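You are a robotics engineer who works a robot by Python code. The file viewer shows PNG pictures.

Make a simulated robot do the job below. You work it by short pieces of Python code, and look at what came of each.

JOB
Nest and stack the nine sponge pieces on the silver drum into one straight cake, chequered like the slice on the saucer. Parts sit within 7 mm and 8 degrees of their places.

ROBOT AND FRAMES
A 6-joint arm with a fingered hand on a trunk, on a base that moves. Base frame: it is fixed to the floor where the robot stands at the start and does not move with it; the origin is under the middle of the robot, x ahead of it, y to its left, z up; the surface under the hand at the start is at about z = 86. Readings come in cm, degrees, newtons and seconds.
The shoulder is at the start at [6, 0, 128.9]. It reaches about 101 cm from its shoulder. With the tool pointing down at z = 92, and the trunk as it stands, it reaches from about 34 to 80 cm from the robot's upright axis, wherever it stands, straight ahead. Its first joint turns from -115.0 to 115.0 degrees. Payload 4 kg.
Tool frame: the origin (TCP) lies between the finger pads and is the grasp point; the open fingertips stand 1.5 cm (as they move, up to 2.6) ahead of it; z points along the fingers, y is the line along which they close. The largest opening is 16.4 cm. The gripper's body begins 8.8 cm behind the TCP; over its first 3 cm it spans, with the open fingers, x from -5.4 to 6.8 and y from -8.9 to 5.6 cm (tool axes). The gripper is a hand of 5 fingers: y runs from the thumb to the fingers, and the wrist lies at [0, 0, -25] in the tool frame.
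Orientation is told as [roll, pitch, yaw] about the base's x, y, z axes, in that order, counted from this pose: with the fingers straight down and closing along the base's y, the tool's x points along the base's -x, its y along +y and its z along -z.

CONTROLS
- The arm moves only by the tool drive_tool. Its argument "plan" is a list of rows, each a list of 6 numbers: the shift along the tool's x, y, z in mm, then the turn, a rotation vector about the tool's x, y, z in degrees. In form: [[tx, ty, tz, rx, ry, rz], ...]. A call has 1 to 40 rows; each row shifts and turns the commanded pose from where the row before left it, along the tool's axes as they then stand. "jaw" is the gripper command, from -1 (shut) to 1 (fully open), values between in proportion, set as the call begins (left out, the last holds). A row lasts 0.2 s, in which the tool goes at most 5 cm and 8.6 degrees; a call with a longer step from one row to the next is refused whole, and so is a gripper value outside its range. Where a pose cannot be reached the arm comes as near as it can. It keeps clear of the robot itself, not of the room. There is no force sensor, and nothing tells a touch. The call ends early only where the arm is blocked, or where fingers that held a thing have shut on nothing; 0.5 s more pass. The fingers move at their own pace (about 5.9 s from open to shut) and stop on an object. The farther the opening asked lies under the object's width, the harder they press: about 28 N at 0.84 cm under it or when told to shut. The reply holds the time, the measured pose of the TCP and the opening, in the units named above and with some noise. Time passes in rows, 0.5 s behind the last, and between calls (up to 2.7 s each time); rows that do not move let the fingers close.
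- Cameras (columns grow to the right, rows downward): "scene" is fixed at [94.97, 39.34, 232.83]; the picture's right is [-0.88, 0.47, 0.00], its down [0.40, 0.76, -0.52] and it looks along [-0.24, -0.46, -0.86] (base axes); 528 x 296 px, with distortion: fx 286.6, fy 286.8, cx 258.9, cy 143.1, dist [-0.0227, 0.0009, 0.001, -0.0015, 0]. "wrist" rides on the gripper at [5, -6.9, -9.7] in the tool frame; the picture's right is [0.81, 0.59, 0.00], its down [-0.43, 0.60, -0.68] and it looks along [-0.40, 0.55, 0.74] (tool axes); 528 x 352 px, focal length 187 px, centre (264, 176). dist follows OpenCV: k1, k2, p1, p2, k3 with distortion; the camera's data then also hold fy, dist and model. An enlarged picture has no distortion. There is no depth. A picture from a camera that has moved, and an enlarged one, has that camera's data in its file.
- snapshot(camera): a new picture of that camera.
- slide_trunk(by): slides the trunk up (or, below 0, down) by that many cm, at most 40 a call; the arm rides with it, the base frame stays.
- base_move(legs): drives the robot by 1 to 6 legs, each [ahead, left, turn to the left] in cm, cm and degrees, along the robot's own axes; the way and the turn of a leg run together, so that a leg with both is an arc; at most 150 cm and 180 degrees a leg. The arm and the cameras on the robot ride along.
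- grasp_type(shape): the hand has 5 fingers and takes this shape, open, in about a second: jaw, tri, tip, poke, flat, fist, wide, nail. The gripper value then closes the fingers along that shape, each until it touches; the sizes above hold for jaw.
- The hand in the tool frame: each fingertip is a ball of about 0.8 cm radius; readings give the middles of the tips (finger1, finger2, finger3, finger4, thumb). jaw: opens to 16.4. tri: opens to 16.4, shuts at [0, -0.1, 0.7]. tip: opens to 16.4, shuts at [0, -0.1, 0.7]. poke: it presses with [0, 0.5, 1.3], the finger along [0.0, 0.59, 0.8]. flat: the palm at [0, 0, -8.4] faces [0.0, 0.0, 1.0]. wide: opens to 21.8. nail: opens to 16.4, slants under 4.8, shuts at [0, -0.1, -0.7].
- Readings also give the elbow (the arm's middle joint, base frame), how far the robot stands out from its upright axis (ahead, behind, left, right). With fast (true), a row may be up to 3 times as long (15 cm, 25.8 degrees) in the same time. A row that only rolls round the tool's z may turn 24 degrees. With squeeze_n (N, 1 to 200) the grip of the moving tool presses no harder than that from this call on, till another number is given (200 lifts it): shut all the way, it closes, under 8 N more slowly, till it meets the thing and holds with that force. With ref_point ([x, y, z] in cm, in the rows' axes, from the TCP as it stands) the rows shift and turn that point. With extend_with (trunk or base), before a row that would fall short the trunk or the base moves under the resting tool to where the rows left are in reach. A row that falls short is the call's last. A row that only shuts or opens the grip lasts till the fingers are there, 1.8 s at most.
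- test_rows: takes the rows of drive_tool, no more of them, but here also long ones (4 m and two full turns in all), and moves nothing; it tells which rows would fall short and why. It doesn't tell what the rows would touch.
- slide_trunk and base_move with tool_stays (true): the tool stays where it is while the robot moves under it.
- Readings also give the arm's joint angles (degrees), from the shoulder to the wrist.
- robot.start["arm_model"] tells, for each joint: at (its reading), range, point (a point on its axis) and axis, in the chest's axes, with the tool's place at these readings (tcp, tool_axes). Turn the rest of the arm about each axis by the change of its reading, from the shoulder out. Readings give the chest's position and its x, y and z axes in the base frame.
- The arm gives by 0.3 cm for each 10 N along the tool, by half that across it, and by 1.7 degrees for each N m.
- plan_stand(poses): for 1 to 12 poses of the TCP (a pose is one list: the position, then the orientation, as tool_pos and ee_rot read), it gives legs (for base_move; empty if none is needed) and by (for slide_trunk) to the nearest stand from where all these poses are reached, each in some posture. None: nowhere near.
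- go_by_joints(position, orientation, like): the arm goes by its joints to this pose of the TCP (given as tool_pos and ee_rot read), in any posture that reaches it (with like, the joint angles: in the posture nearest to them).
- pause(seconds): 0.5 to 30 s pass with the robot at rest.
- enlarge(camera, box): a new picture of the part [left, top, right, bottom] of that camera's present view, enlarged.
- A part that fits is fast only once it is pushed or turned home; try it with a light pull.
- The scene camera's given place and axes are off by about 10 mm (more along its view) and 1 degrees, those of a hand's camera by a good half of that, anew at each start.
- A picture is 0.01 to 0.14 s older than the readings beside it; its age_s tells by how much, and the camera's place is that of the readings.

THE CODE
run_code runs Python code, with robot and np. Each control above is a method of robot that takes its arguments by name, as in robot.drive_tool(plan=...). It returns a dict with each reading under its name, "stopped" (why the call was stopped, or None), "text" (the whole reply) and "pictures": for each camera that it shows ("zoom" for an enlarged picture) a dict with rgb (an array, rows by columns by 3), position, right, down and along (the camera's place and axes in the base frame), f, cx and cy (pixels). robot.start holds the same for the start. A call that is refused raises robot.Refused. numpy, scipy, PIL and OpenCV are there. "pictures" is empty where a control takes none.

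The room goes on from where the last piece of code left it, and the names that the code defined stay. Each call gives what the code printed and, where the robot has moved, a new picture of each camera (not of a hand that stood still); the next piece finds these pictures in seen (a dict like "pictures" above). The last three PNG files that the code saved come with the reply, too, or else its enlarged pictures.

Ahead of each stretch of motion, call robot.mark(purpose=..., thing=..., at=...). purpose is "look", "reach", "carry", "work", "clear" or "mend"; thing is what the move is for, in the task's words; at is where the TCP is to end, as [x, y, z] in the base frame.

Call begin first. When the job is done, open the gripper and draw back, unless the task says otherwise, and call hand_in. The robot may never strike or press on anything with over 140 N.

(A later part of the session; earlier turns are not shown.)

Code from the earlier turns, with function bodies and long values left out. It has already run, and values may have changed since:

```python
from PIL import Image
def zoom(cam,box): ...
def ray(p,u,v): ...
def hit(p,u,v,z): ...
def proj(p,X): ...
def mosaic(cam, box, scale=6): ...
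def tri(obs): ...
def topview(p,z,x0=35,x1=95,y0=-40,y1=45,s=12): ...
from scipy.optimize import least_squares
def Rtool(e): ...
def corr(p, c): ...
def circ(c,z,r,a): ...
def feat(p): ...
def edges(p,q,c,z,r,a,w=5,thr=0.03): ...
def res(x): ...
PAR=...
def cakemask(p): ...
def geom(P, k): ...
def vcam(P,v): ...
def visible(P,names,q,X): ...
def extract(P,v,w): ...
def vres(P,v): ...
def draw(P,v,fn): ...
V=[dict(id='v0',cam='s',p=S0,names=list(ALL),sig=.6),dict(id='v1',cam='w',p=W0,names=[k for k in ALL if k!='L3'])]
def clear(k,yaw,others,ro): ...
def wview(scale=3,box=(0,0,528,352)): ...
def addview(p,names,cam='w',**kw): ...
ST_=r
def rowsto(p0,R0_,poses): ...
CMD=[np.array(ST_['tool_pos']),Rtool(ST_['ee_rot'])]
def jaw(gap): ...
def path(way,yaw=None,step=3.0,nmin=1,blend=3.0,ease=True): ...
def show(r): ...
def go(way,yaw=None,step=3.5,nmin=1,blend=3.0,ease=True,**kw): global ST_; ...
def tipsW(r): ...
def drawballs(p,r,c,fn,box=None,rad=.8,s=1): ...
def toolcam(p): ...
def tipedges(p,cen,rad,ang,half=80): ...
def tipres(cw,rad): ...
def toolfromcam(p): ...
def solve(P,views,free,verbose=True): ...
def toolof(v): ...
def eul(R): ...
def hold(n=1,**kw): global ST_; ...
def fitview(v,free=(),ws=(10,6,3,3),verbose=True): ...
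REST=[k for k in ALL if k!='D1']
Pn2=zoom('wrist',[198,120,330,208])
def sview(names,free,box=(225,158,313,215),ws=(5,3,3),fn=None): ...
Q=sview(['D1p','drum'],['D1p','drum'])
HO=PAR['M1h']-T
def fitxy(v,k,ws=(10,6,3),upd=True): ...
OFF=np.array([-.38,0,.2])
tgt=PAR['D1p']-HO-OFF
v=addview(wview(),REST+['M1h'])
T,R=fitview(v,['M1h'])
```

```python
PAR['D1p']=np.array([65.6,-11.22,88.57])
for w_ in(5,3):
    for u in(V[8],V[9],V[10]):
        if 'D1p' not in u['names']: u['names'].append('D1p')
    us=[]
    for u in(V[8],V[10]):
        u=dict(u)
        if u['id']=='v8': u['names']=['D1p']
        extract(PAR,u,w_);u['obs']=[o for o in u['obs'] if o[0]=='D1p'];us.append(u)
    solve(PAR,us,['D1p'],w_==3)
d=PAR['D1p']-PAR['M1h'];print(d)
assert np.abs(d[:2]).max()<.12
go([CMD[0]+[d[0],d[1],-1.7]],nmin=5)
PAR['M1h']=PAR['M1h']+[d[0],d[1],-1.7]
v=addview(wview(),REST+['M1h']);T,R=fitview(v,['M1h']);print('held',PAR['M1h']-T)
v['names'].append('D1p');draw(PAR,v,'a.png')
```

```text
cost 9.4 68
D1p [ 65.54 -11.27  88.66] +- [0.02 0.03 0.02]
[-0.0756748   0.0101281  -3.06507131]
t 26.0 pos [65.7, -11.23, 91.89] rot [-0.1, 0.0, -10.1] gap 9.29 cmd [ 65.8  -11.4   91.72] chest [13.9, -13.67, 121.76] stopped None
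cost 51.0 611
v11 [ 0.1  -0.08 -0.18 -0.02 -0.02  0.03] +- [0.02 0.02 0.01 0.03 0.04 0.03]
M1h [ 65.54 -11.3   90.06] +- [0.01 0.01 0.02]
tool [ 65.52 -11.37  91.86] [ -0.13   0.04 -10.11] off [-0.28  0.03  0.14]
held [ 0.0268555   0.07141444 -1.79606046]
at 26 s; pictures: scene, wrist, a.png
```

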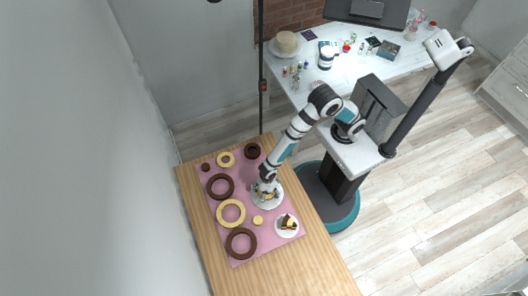

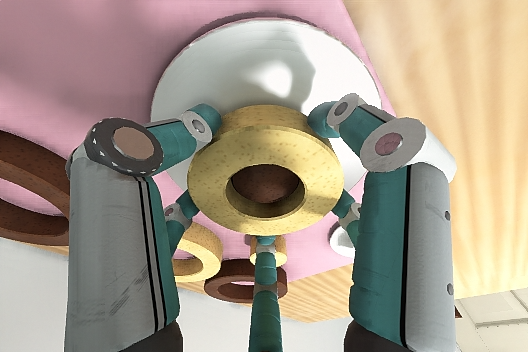

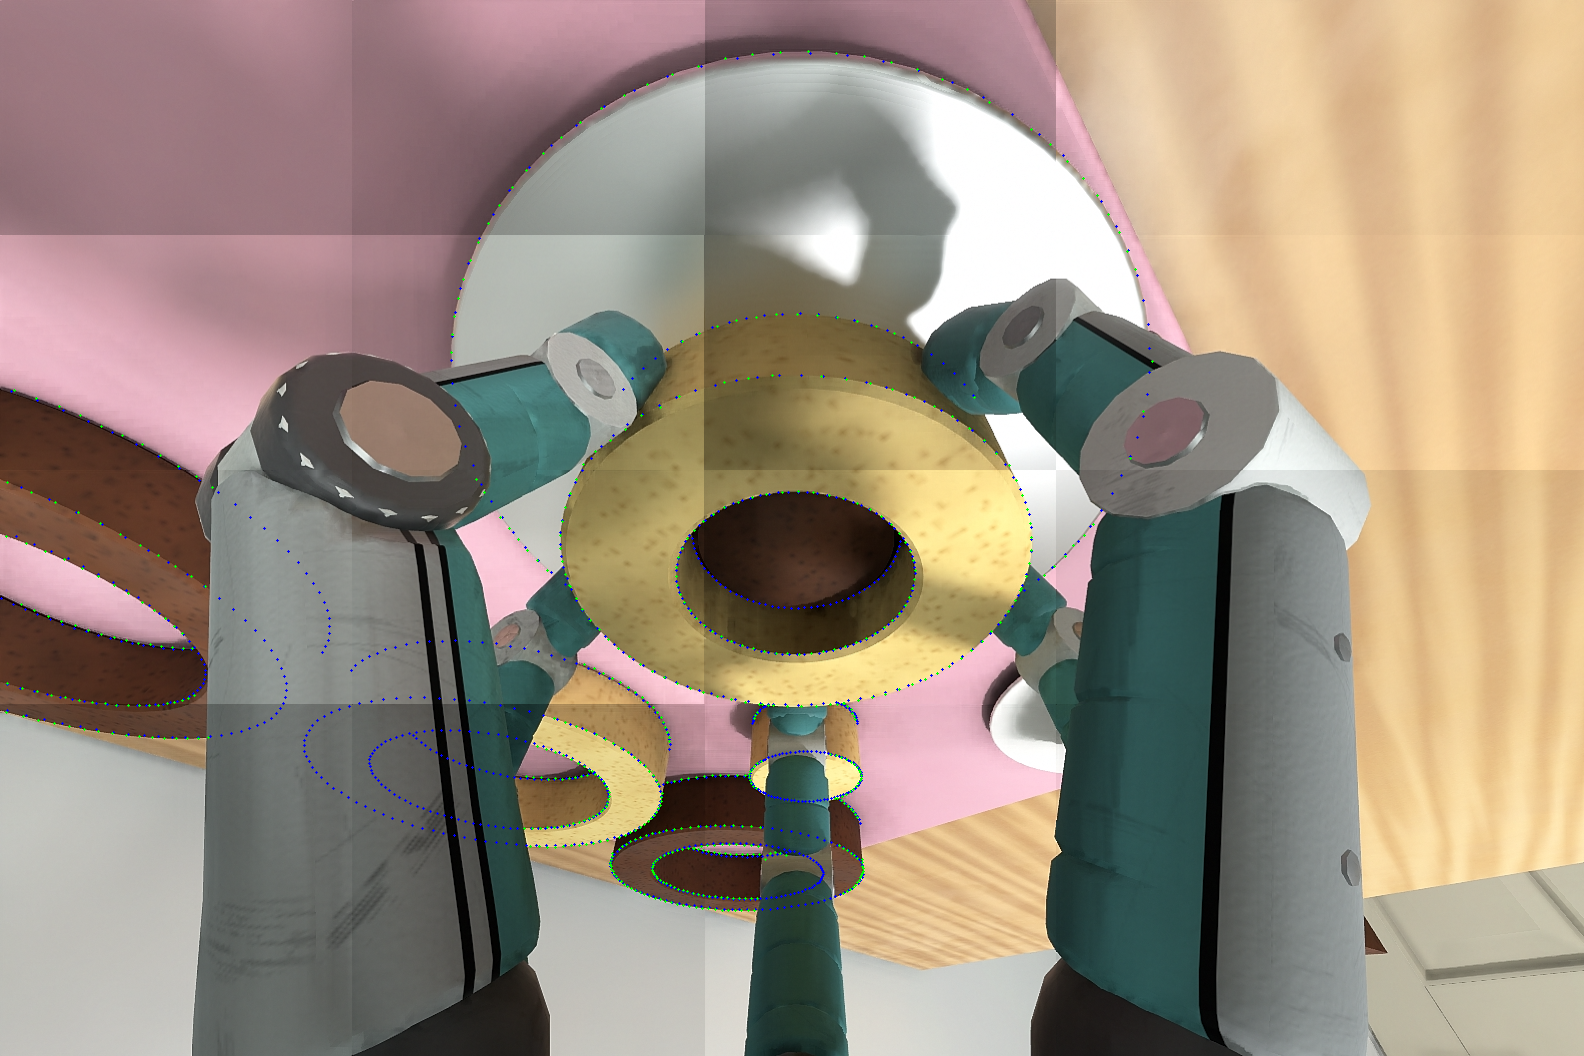

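```python
go([CMD[0]+[0.02,0.04,-1.42]],nmin=3)
robot.mark(purpose='clear',thing='yellow middle sponge ring',at=[65.6,-11.2,96])
hold(1,jaw=jaw(11.2))
PAR['M1p']=np.array([65.56,-11.26,88.64])
v=addview(wview(),REST+['M1p'],nobottom=());T,R=fitview(v,['M1p'],ws=(6,3,3));draw(PAR,v,'b.png')
OFF=np.array([-.32,.03,.17])
robot.mark(purpose='reach',thing='large dark sponge ring for the bottom layer',at=[85.8,-25.9,89.3])
tgt=np.r_[PAR['L3'],93.3]-OFF
go([CMD[0]+[0,0,6],tgt+[0,0,3],tgt],yaw=-3,nmin=11,jaw=1)
v=addview(wview(),REST);T,R=fitview(v,['L3']);draw(PAR,v,'a.png');print(ST_['fingertips'])
Q=sview(['M1p','drum'],['M1p','drum'],fn='c.png')
```

```text
t 26.8 pos [65.74, -11.29, 90.4] rot [-0.1, 0.0, -10.0] gap 9.29 cmd [ 65.82 -11.36  90.3 ] chest [13.9, -13.67, 121.76] stopped None
t 28.2 pos [65.6, -11.54, 90.42] rot [-0.1, 0.0, -10.1] gap 11.21 cmd [ 65.82 -11.36  90.3 ] chest [13.89, -13.67, 121.76] stopped None
[[6.12, -2.01, 0.65], [3.77, 5.16, 0.74], [-3.81, 5.07, 0.7], [-6.1, -1.98, 0.79], [-0.02, -6.43, 0.7]]
cost 51.4 605
v12 [ 0.    0.06 -0.11  0.01 -0.13 -0.08] +- [0.02 0.02 0.01 0.03 0.04 0.03]
M1p [ 65.53 -11.34  88.59] +- [0.01 0.01 0.01]
tool [ 65.49 -11.42  90.46] [ -0.13   0.05 -10.11] off [-0.33 -0.06  0.17]
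t 31.4 pos [85.9, -25.91, 93.22] rot [-0.1, 0.0, -3.1] gap 16.39 cmd [ 86.1  -25.91  93.13] chest [13.86, -13.61, 121.88] stopped None
cost 28.8 551
v13 [ 0.28 -0.07 -0.17 -0.06 -0.06 -0.11] +- [0.02 0.01 0.01 0.03 0.04 0.02]
L3 [ 85.78 -25.87] +- [0.01 0.01]
tool [ 85.62 -25.9   93.26] [-0.04 -0.14 -3.08] off [-0.47  0.    0.13]
[[8.65, -2.75, 0.7], [5.28, 7.3, 0.71], [-5.21, 7.12, 0.7], [-8.6, -2.8, 0.68], [0.01, -9.01, 0.69]]
scene: {'M1p': [65.44, -11.42, 88.59], 'drum': [65.59, -11.17, 88.42, 8.84]}
at 31 s; pictures: scene, wrist, b.png, a.png, c.png
```

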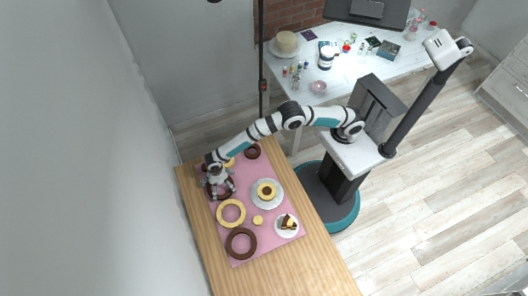

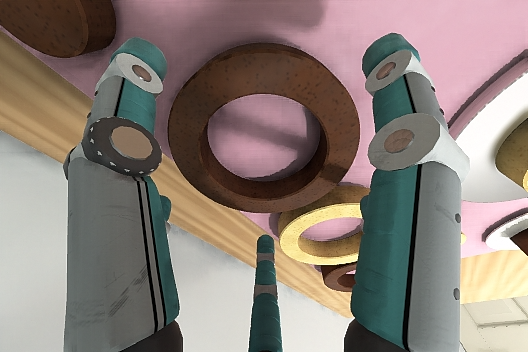

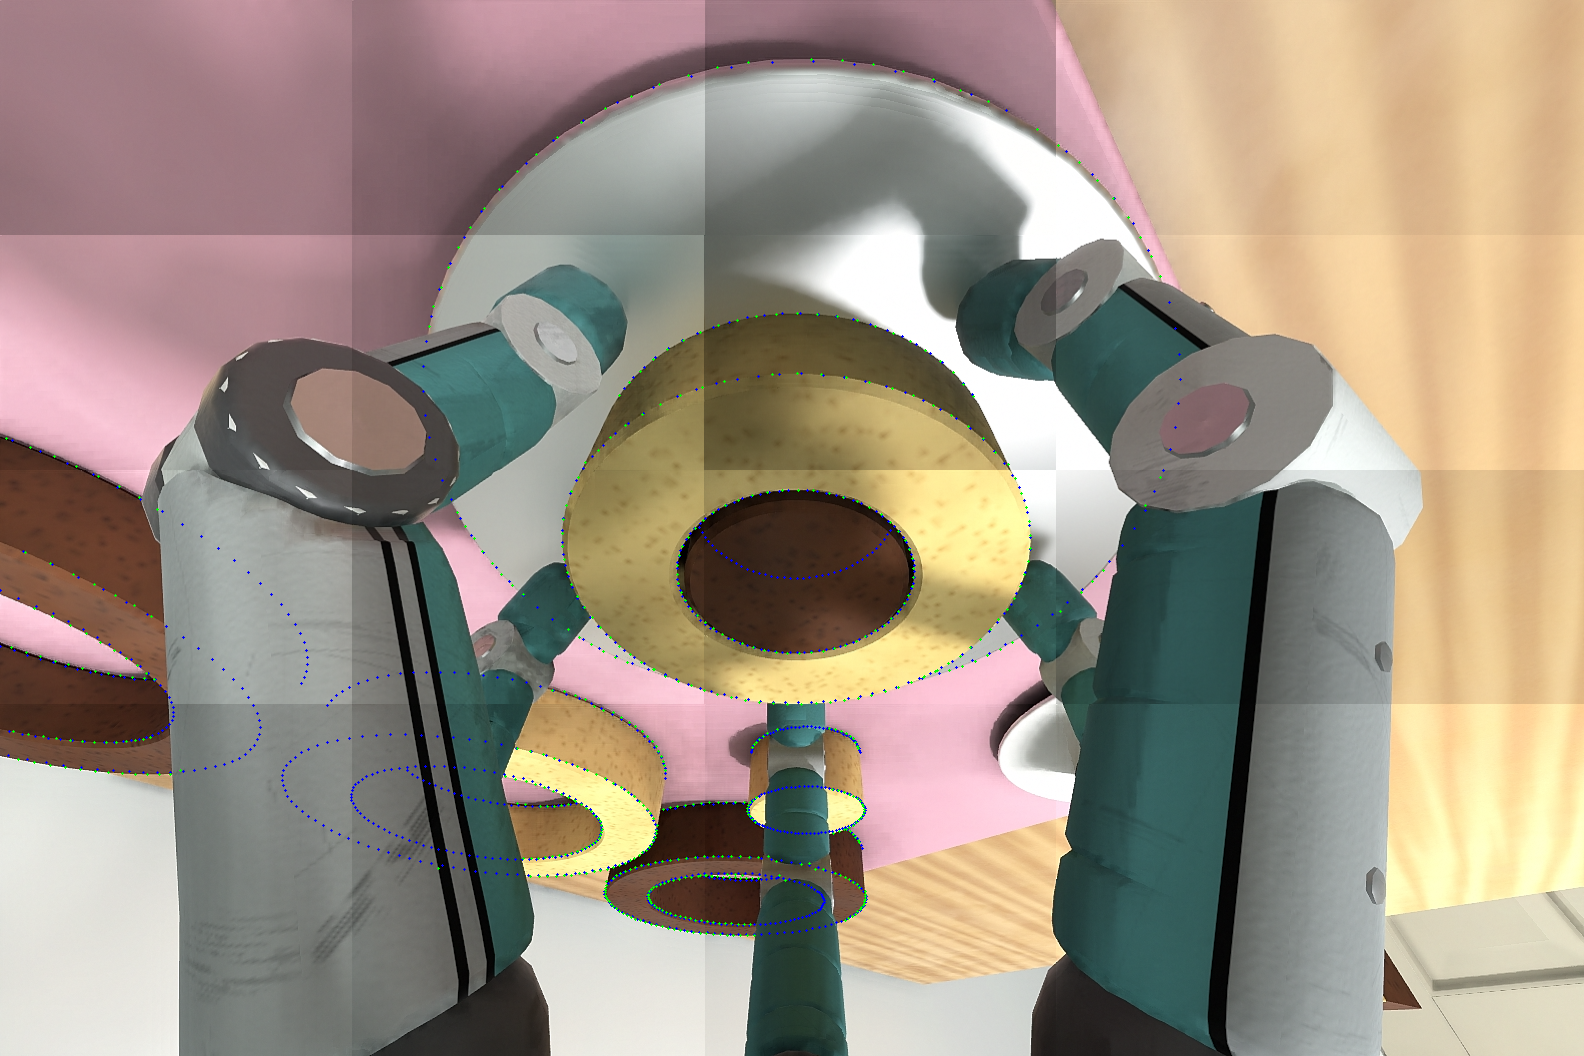

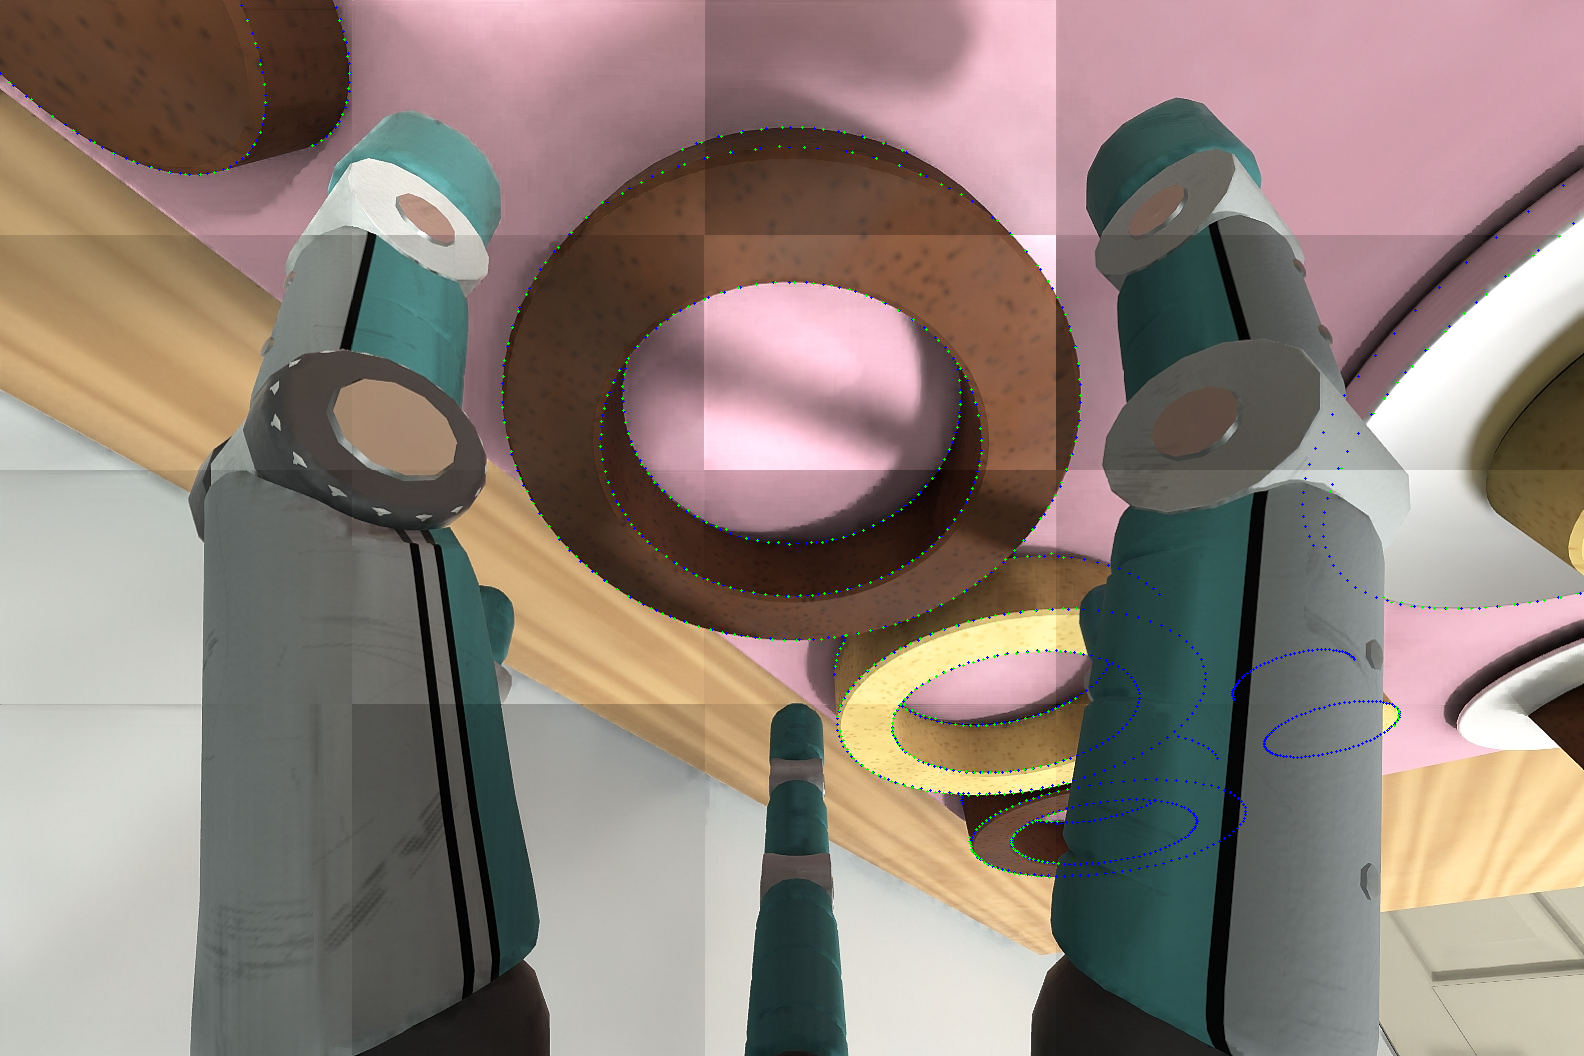

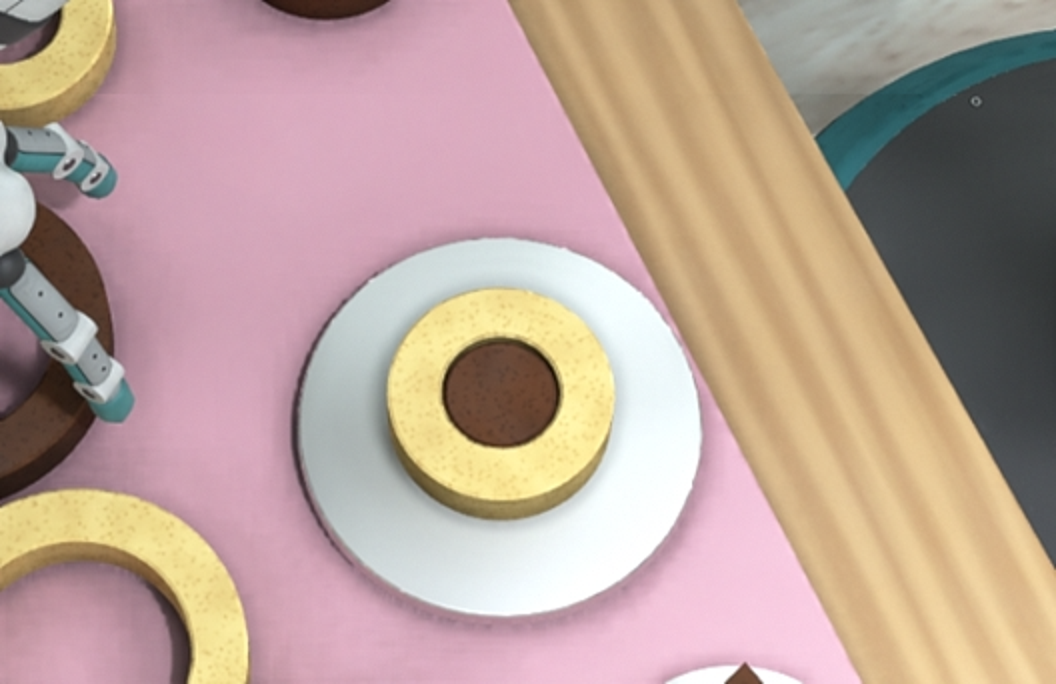

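```python
OFF=T-CMD[0]
go([np.r_[PAR['L3']-[.03,.06],PAR['zm'][0]+1.9]-OFF],nmin=5)
hold(1,jaw=-1,squeeze_n=10)
REST.remove('L3');PAR['L3h']=np.r_[PAR['L3'],PAR['zm']]
v=addview(wview(),REST+['L3h']);T,R=fitview(v,['L3h']);HO=PAR['L3h']-T;print('held',HO);draw(PAR,v,'a.png')
assert 13.8<ST_['finger_gap']<15
robot.mark(purpose='carry',thing='large dark sponge ring, round the yellow ring on the drum',at=[65.5,-11.35,90.5])
go([CMD[0]+[0,0,3.2]],nmin=4);print(ST_['fingertips'])
PAR['L3h']=CMD[0]+OFF+HO
v=addview(wview(),REST+['L3h']);T,R=fitview(v,['L3h'],ws=(16,10,6,3,3));print('held',PAR['L3h']-T);draw(PAR,v,'b.png')
```

```text
t 32.8 pos [86.04, -25.98, 89.35] rot [-0.1, 0.0, -3.1] gap 16.39 cmd [ 86.23 -25.93  89.16] chest [13.86, -13.61, 121.88] stopped None
t 34.3 pos [86.04, -25.98, 89.37] rot [0.1, -0.2, -3.0] gap 14.68 cmd [ 86.23 -25.93  89.16] chest [13.86, -13.62, 121.88] stopped None
[[7.62, -2.4, 0.7], [4.54, 6.43, 0.7], [-4.64, 6.43, 0.67], [-7.63, -2.37, 0.73], [0.0, -8.09, 0.65]]
cost 47.1 482
v14 [ 0.19  0.04 -0.17 -0.01 -0.09  0.01] +- [0.02 0.02 0.01 0.03 0.05 0.03]
L3h [ 85.86 -25.82  87.39] +- [0.01 0.01 0.01]
tool [ 85.82 -25.87  89.46] [-0.05 -0.14 -3.09] off [-0.4   0.06  0.3 ]
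held [ 0.03521264  0.05202415 -2.06328598]
t 35.4 pos [85.95, -26.03, 92.43] rot [-0.1, -0.2, -3.1] gap 14.63 cmd [ 86.23 -25.93  92.36] chest [13.87, -13.62, 121.88] stopped None
[[7.62, -2.4, 0.7], [4.54, 6.43, 0.7], [-4.72, 6.46, 0.7], [-7.55, -2.5, 0.67], [0.0, -8.09, 0.65]]
cost 31.1 449
v15 [ 0.22 -0.06 -0.14 -0.05  0.04  0.04] +- [0.03 0.01 0.01 0.03 0.06 0.03]
L3h [ 85.81 -25.82  90.44] +- [0.01 0.01 0.01]
tool [ 85.77 -25.87  92.51] [ 0.01 -0.1  -3.06] off [-0.46  0.07  0.15]
held [ 0.04229001  0.04749059 -2.06789675]
at 35 s; pictures: scene, wrist, a.png, b.png
```

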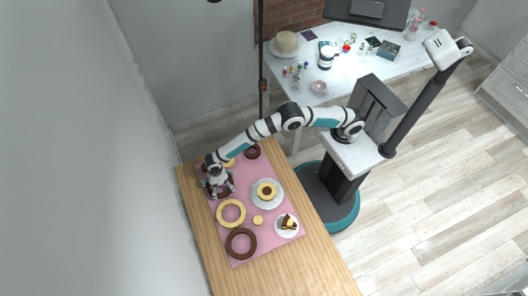

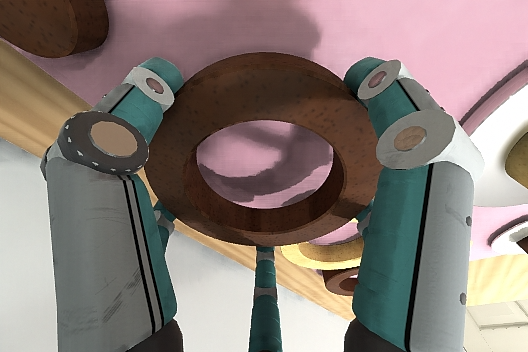

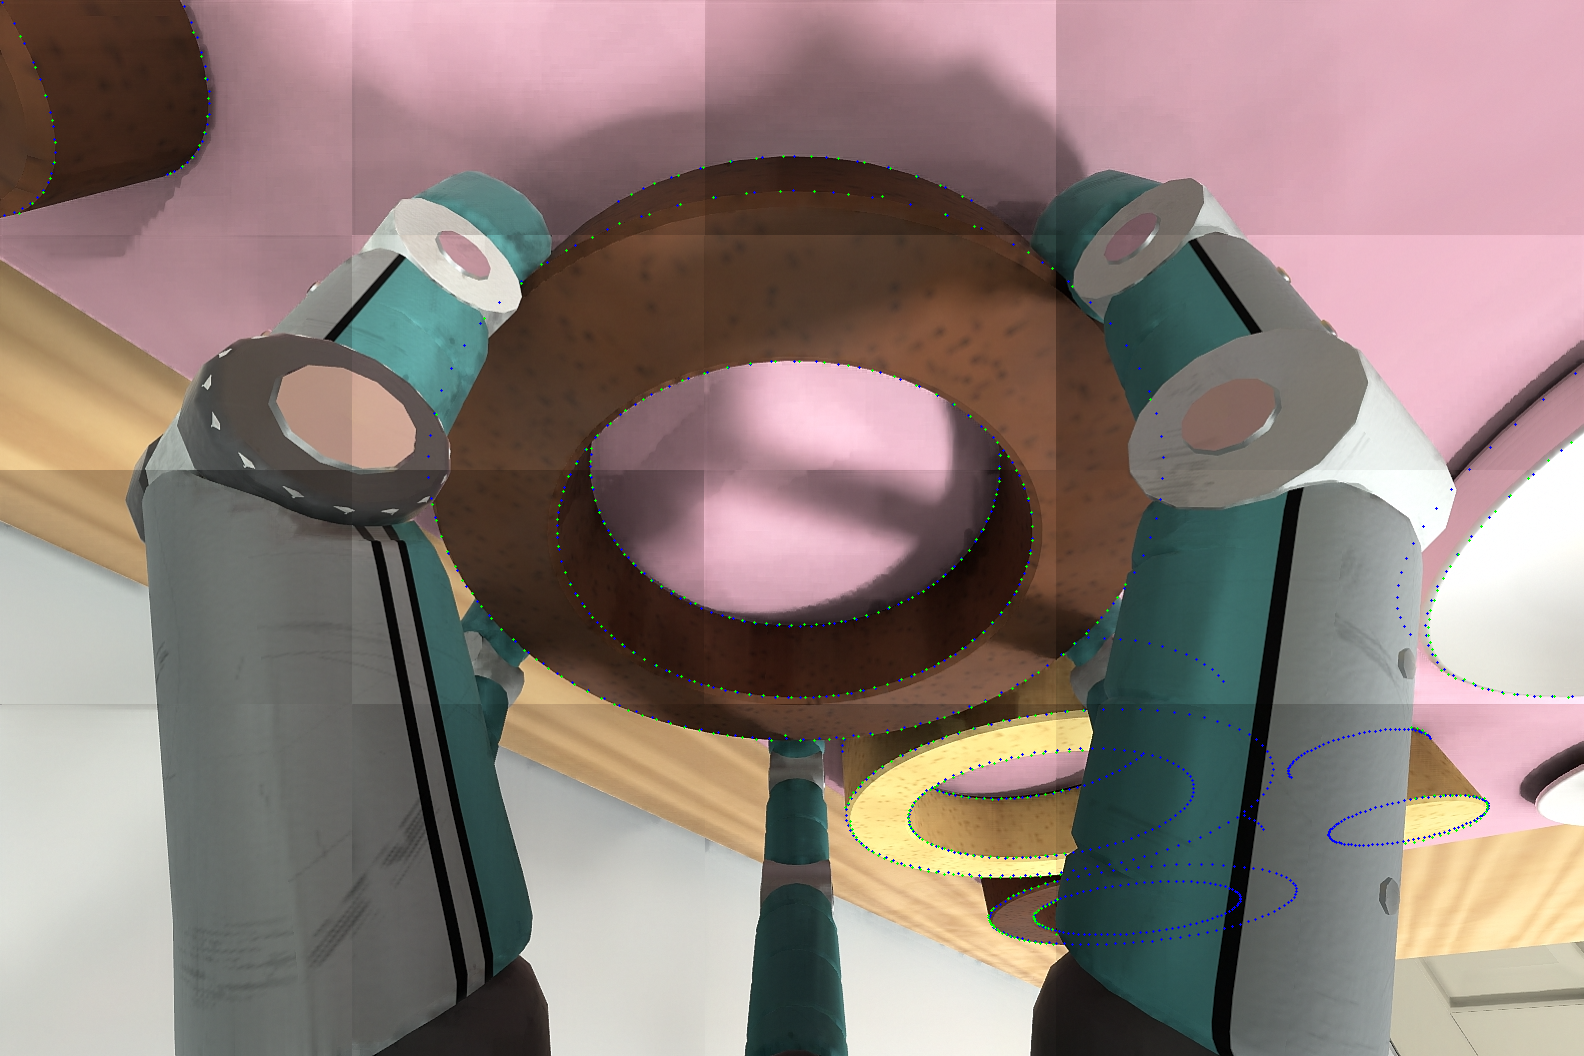

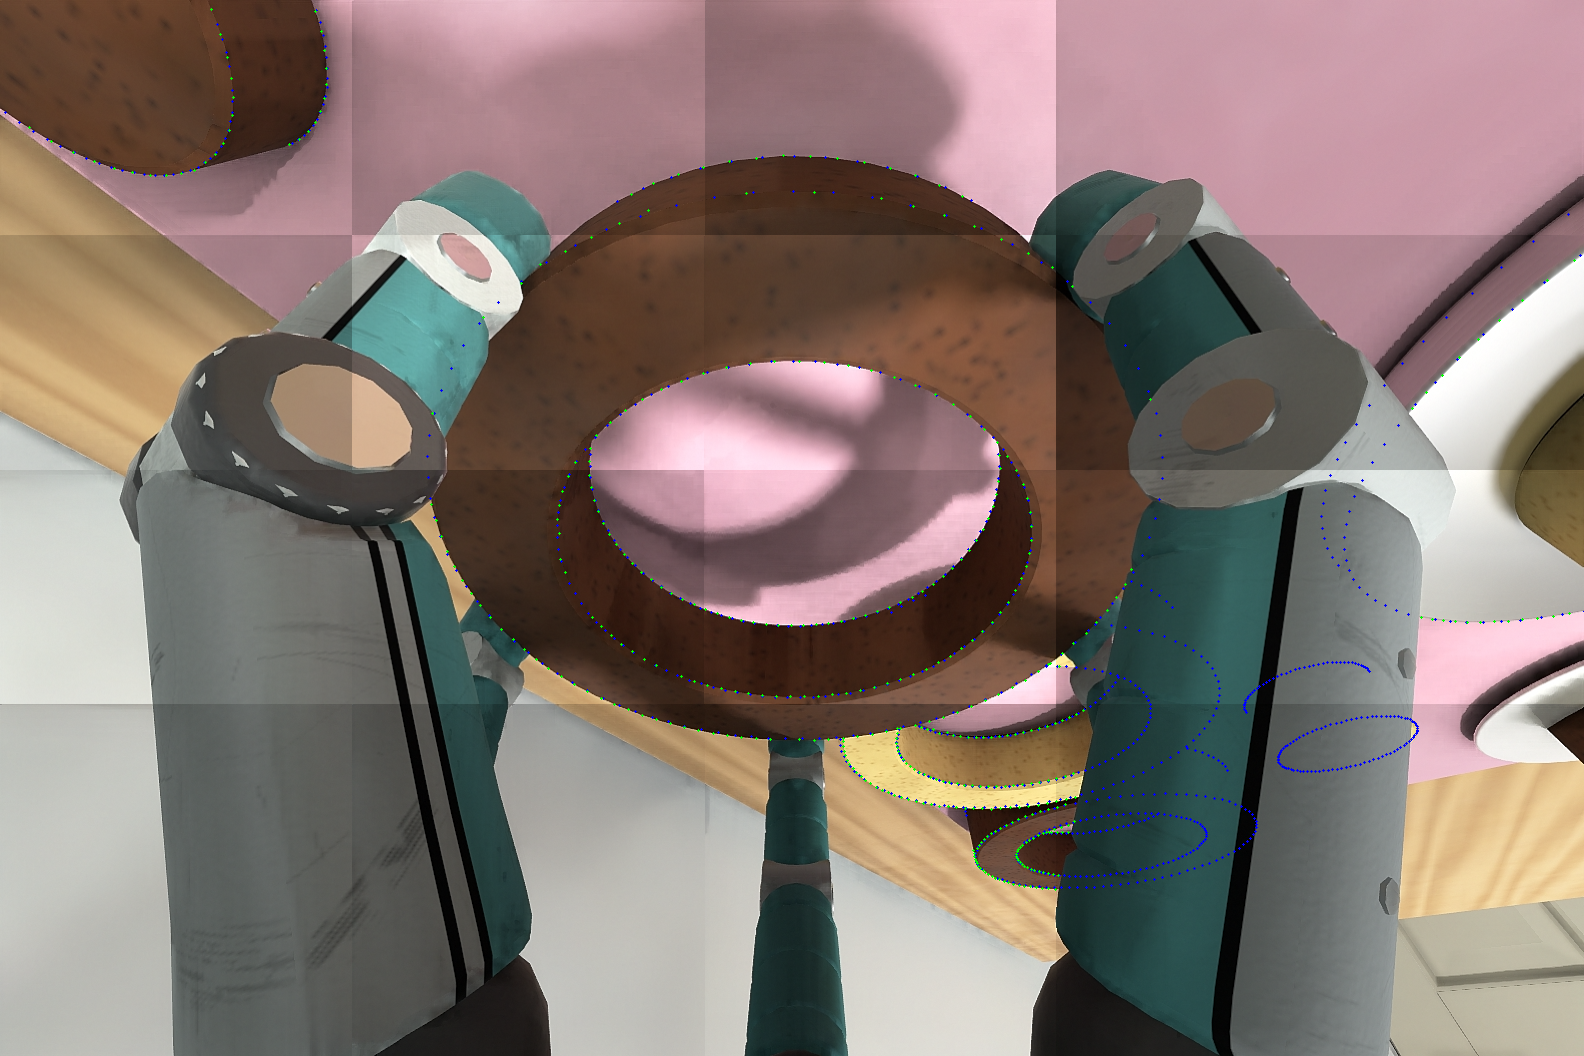

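```python
def hover(kh,kp,clear=.8,up=2.5,yaw=None,nmin=10,inner=None):
    global OFF,T,R,v
    OFF=OFFD.copy()
    tgt=PAR[kp]-HO-OFF+[0,0,2.5+clear]
    go([np.r_[CMD[0][:2],tgt[2]+up],tgt+[0,0,up],tgt],blend=3.5,nmin=nmin,yaw=yaw)
    PAR[kh]=CMD[0]+OFF+HO
    v=addview(wview(),REST+[kh]);T,R=fitview(v,[kh],verbose=False);print('held',(PAR[kh]-T).round(2),PAR[kh].round(2))
    v['names'].append(kp)
    if inner is not None: v['nobottom']=(kp,)
    print('was',PAR[kp].round(2));fitxy(v,kp);extract(PAR,v,3);draw(PAR,v,'a.png')
    print('d',(PAR[kp]-PAR[kh]).round(2))
OFFD=np.array([-.3,.03,.14])
PAR['M1p']=np.array([65.51,-11.35,88.6])
hover('L3h','M1p',nmin=12,inner=1)
```

```text
t 38.5 pos [65.68, -11.49, 93.73] rot [-0.1, -0.2, -3.1] gap 14.63 cmd [ 65.77 -11.43  93.82] chest [13.86, -13.56, 121.93] stopped None
tool [ 65.57 -11.55  93.86] [-0.08 -0.1  -3.15] off [-0.21 -0.11  0.04]
held [ 0.05  0.05 -2.07] [ 65.61 -11.5   91.79]
was [ 65.51 -11.35  88.6 ]
M1p [ 65.51 -11.36  88.6 ] n 103 med 0.7 sd [0.009 0.008]
d [-0.11  0.14 -3.19]
at 38 s; pictures: scene, wrist, a.png
```

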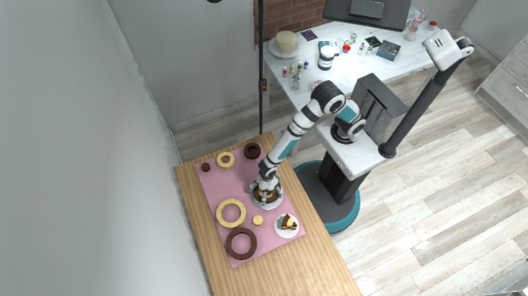

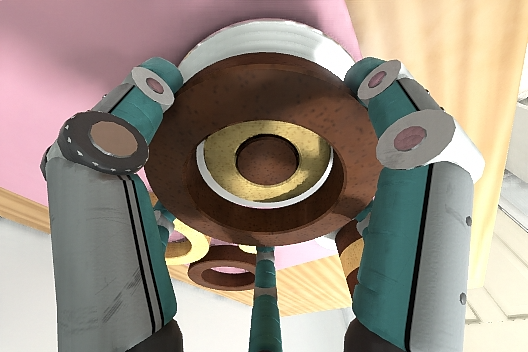

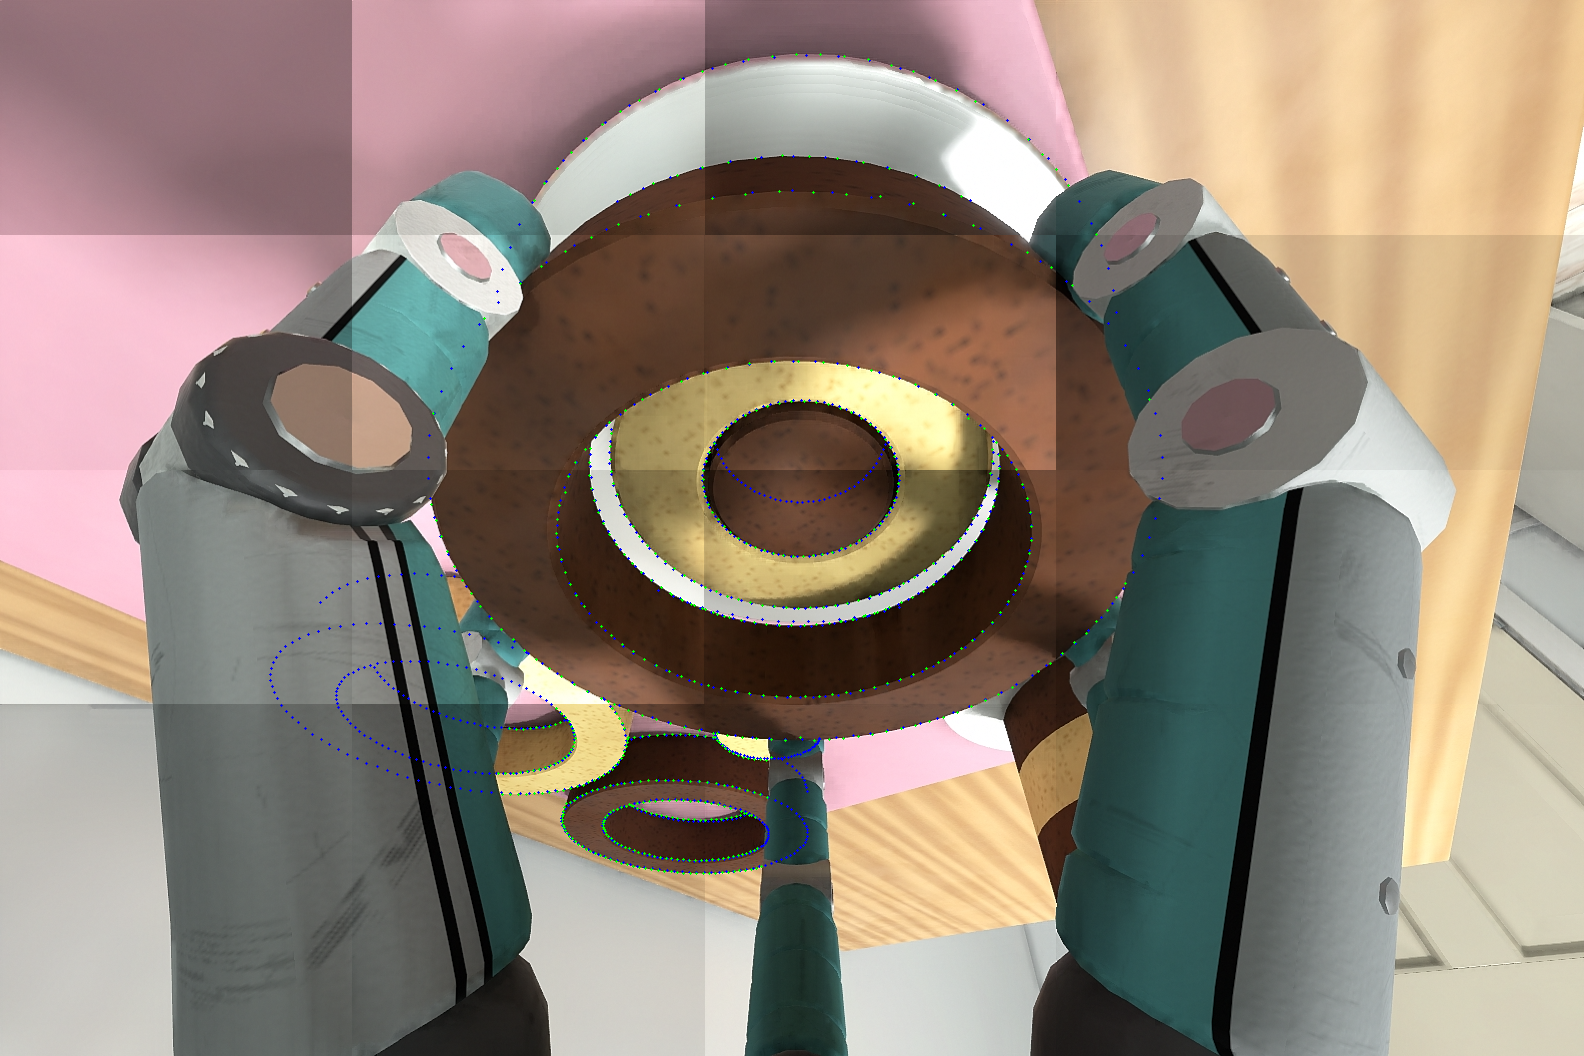

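```python
def meas(kh,kp,guess=None,fn='a.png',fit=True):
    global T,R,v
    if guess is not None: PAR[kh]=guess
    v=addview(wview(),REST+[kh]);T,R=fitview(v,[kh],verbose=False);print('held',(PAR[kh]-T).round(2),PAR[kh].round(2))
    v['names'].append(kp);v['nobottom']=(kp,)
    if fit: fitxy(v,kp,ws=(6,3))
    extract(PAR,v,3);draw(PAR,v,fn)
    d=PAR[kp]-PAR[kh];print('d',d.round(2));return d
d=meas('L3h','M1p')
mv=np.r_[d[:2]*.6,-.4]
go([CMD[0]+mv],nmin=2)
d=meas('L3h','M1p',PAR['L3h']+mv)
```

```text
tool [ 65.57 -11.55  93.86] [-0.08 -0.11 -3.14] off [-0.2  -0.11  0.03]
held [ 0.05  0.05 -2.07] [ 65.62 -11.5   91.79]
M1p [ 65.51 -11.36  88.6 ] n 103 med 0.75 sd [0.01  0.009]
d [-0.11  0.14 -3.19]
t 39.1 pos [65.55, -11.31, 93.33] rot [-0.1, -0.3, -3.1] gap 14.63 cmd [ 65.71 -11.35  93.42] chest [13.88, -13.55, 121.93] stopped None
tool [ 65.52 -11.43  93.51] [-0.09 -0.08 -3.15] off [-0.18 -0.08  0.09]
held [ 0.05  0.05 -2.07] [ 65.57 -11.38  91.44]
M1p [ 65.52 -11.34  88.6 ] n 104 med 0.43 sd [0.006 0.006]
d [-0.05  0.05 -2.84]
at 39 s; pictures: scene, wrist, a.png
```

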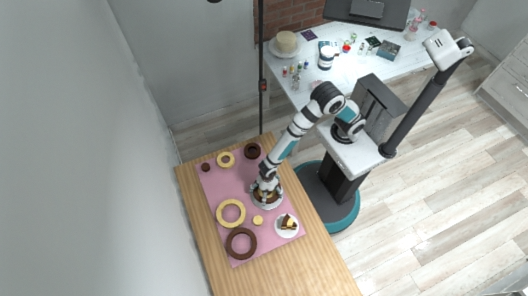

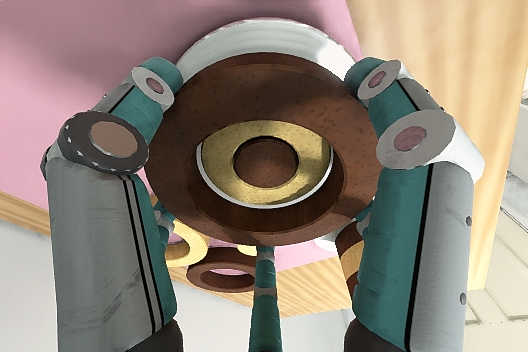

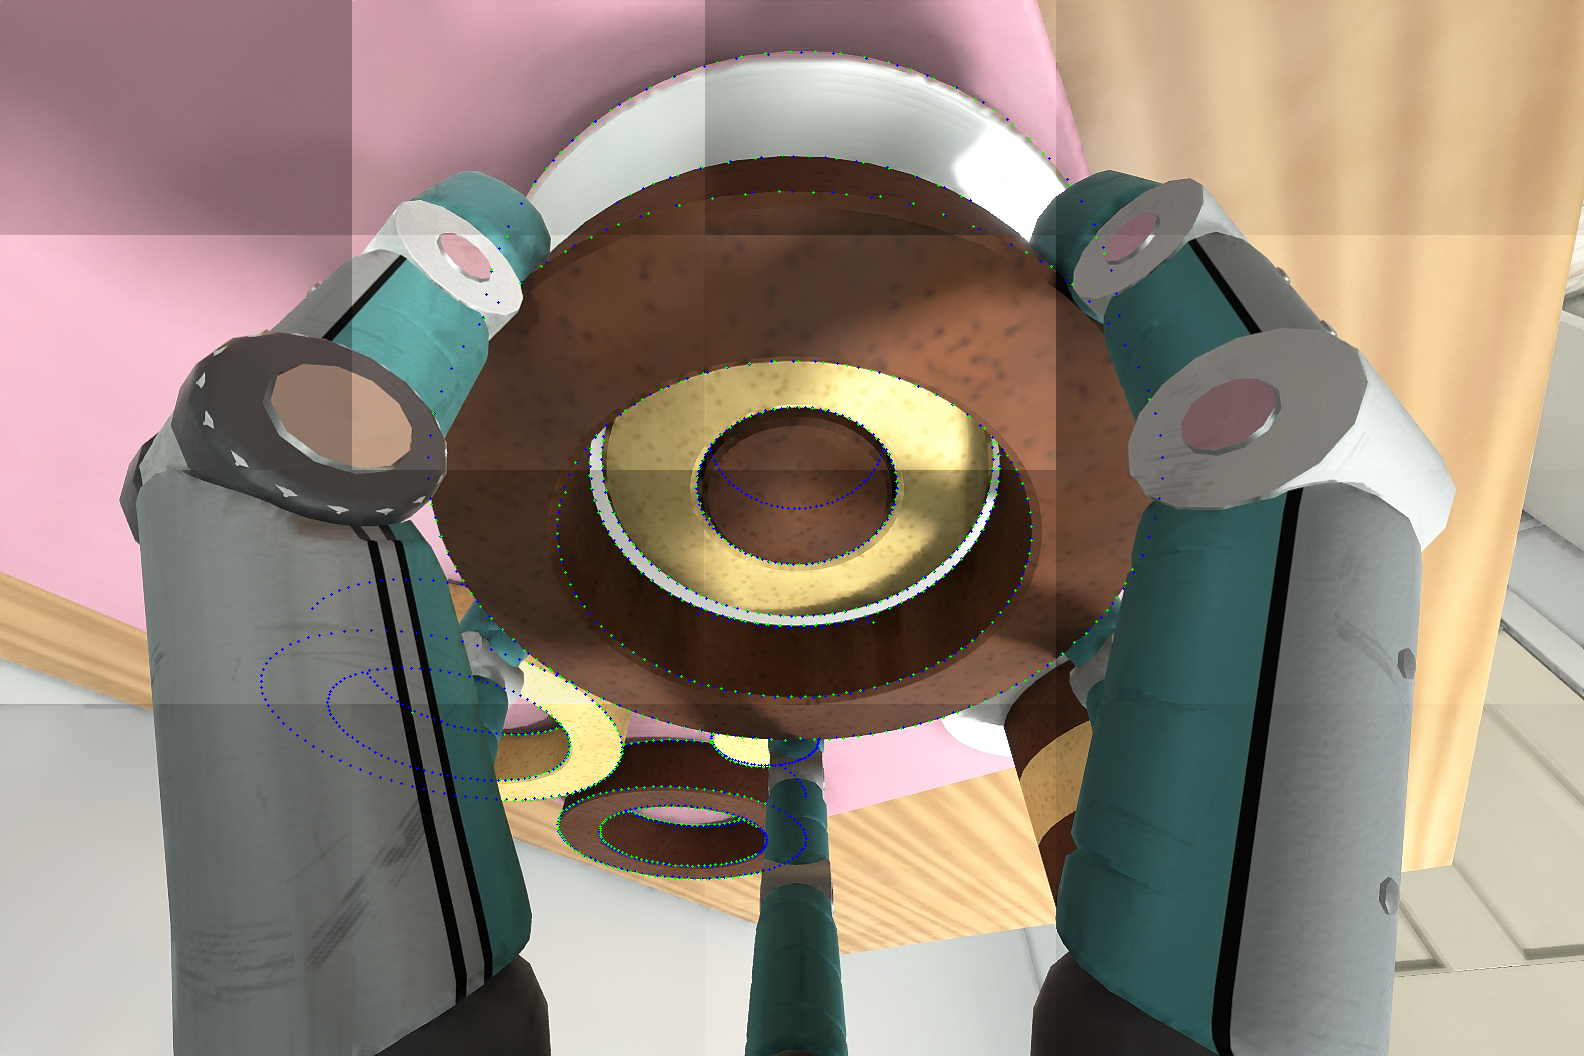

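```python
mv=np.array([d[0]+.03,d[1]+.06,d[2]+.02])
go([CMD[0]+[d[0],d[1],-.25],CMD[0]+mv],nmin=7,blend=.1)
d=meas('L3h','M1p',PAR['L3h']+mv,fit=False)
```

```text
t 40.9 pos [65.84, -11.18, 90.64] rot [-0.1, -0.2, -3.1] gap 14.55 cmd [ 65.69 -11.24  90.6 ] chest [13.88, -13.55, 121.93] stopped None
tool [ 65.58 -11.27  90.7 ] [-0.12 -0.1  -3.14] off [-0.11 -0.02  0.1 ]
held [ 0.03  0.07 -2.07] [ 65.61 -11.2   88.64]
d [-0.09 -0.14 -0.04]
at 41 s; pictures: scene, wrist, a.png
```

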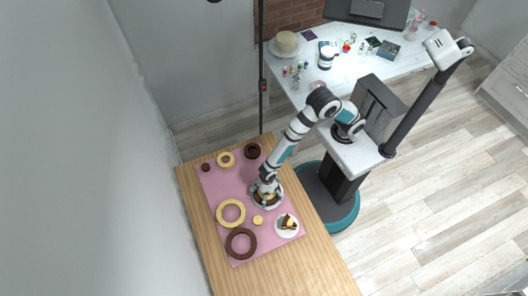

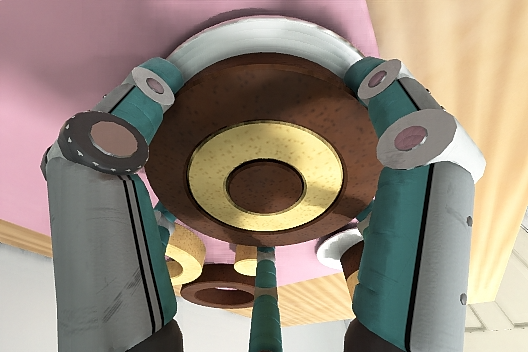

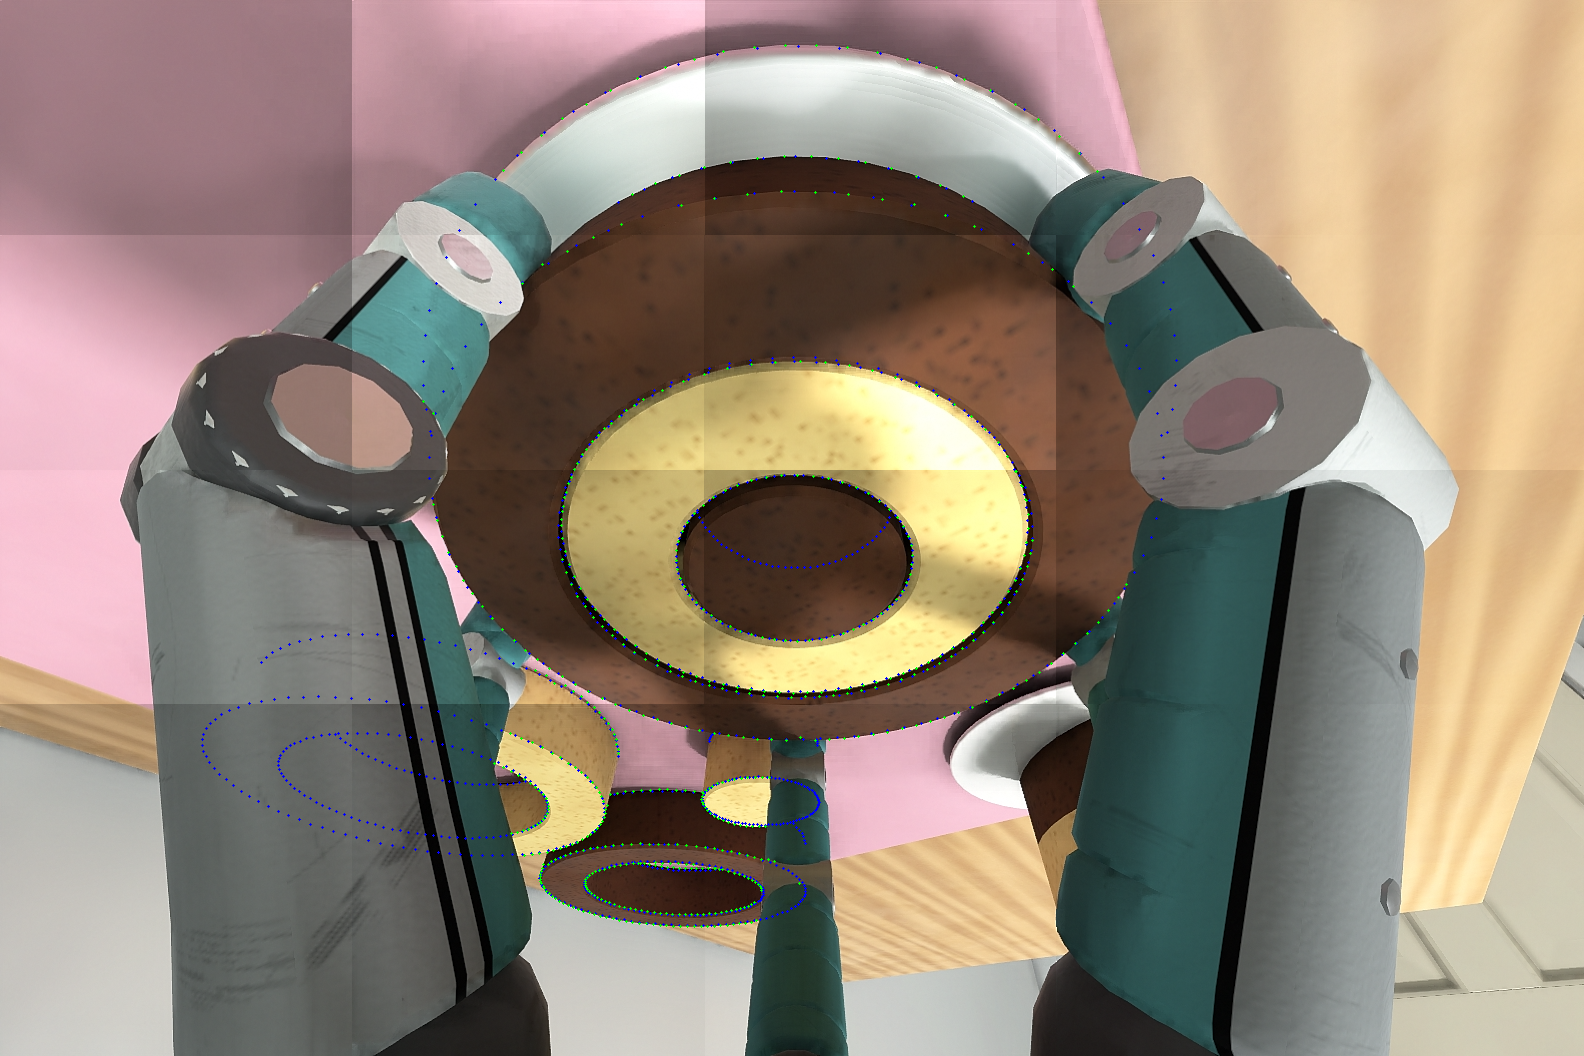

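```python
robot.mark(purpose='clear',thing='large dark sponge ring',at=[65.6,-11.2,94.5])
hold(1,jaw=1)
go([CMD[0]+[0,0,3.8]],nmin=3)
PAR['L3p']=np.r_[PAR['L3h'][:2],88.6]
robot.mark(purpose='reach',thing='yellow sponge disc for the middle layer',at=[76.5,-0.3,89.2])
OFF=np.array([-.3,0,.15])
tgt=np.r_[PAR['D2'],93.0]-OFF
go([CMD[0]+[2,2,1.2],tgt+[0,0,2.5],tgt],yaw=-3,nmin=17,jaw=jaw(6.4))
v=addview(wview(),REST+['L3p'],nobottom=('L3p',));T,R=fitview(v,['D2']);draw(PAR,v,'a.png');print(ST_['fingertips'])
Q=sview(['L3p','drum'],['L3p','drum'],fn='c.png')
```

```text
t 42.3 pos [65.84, -11.18, 90.69] rot [-0.1, -0.3, -3.1] gap 16.4 cmd [ 65.69 -11.24  90.6 ] chest [13.87, -13.55, 121.93] stopped None
[[8.51, -2.76, 0.69], [5.36, 7.19, 0.7], [-5.16, 7.33, 0.66], [-8.61, -2.81, 0.66], [-0.04, -9.03, 0.61]]
t 43.4 pos [65.5, -11.24, 94.51] rot [-0.1, -0.3, -3.1] gap 16.4 cmd [ 65.69 -11.24  94.4 ] chest [13.86, -13.55, 121.93] stopped None
t 47.0 pos [76.66, -0.04, 92.93] rot [-0.2, -0.2, -3.1] gap 6.34 cmd [76.81 -0.26 92.85] chest [13.93, -13.4, 121.84] stopped None
cost 24.8 365
v20 [ 0.06 -0.12 -0.21  0.06 -0.04  0.09] +- [0.02 0.02 0.02 0.05 0.05 0.04]
D2 [76.51 -0.23] +- [0.01 0.01]
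tool [76.41 -0.34 92.97] [-0.13 -0.   -3.2 ] off [-0.39 -0.08  0.12]
[[3.87, -1.26, 0.78], [2.41, 3.15, 0.63], [-2.31, 3.25, 0.7], [-3.92, -1.19, 0.72], [0.02, -4.03, 0.68]]
scene: {'L3p': [65.53, -11.34, 88.6], 'drum': [65.58, -11.17, 88.42, 8.84]}
at 47 s; pictures: scene, wrist, a.png, c.png
```

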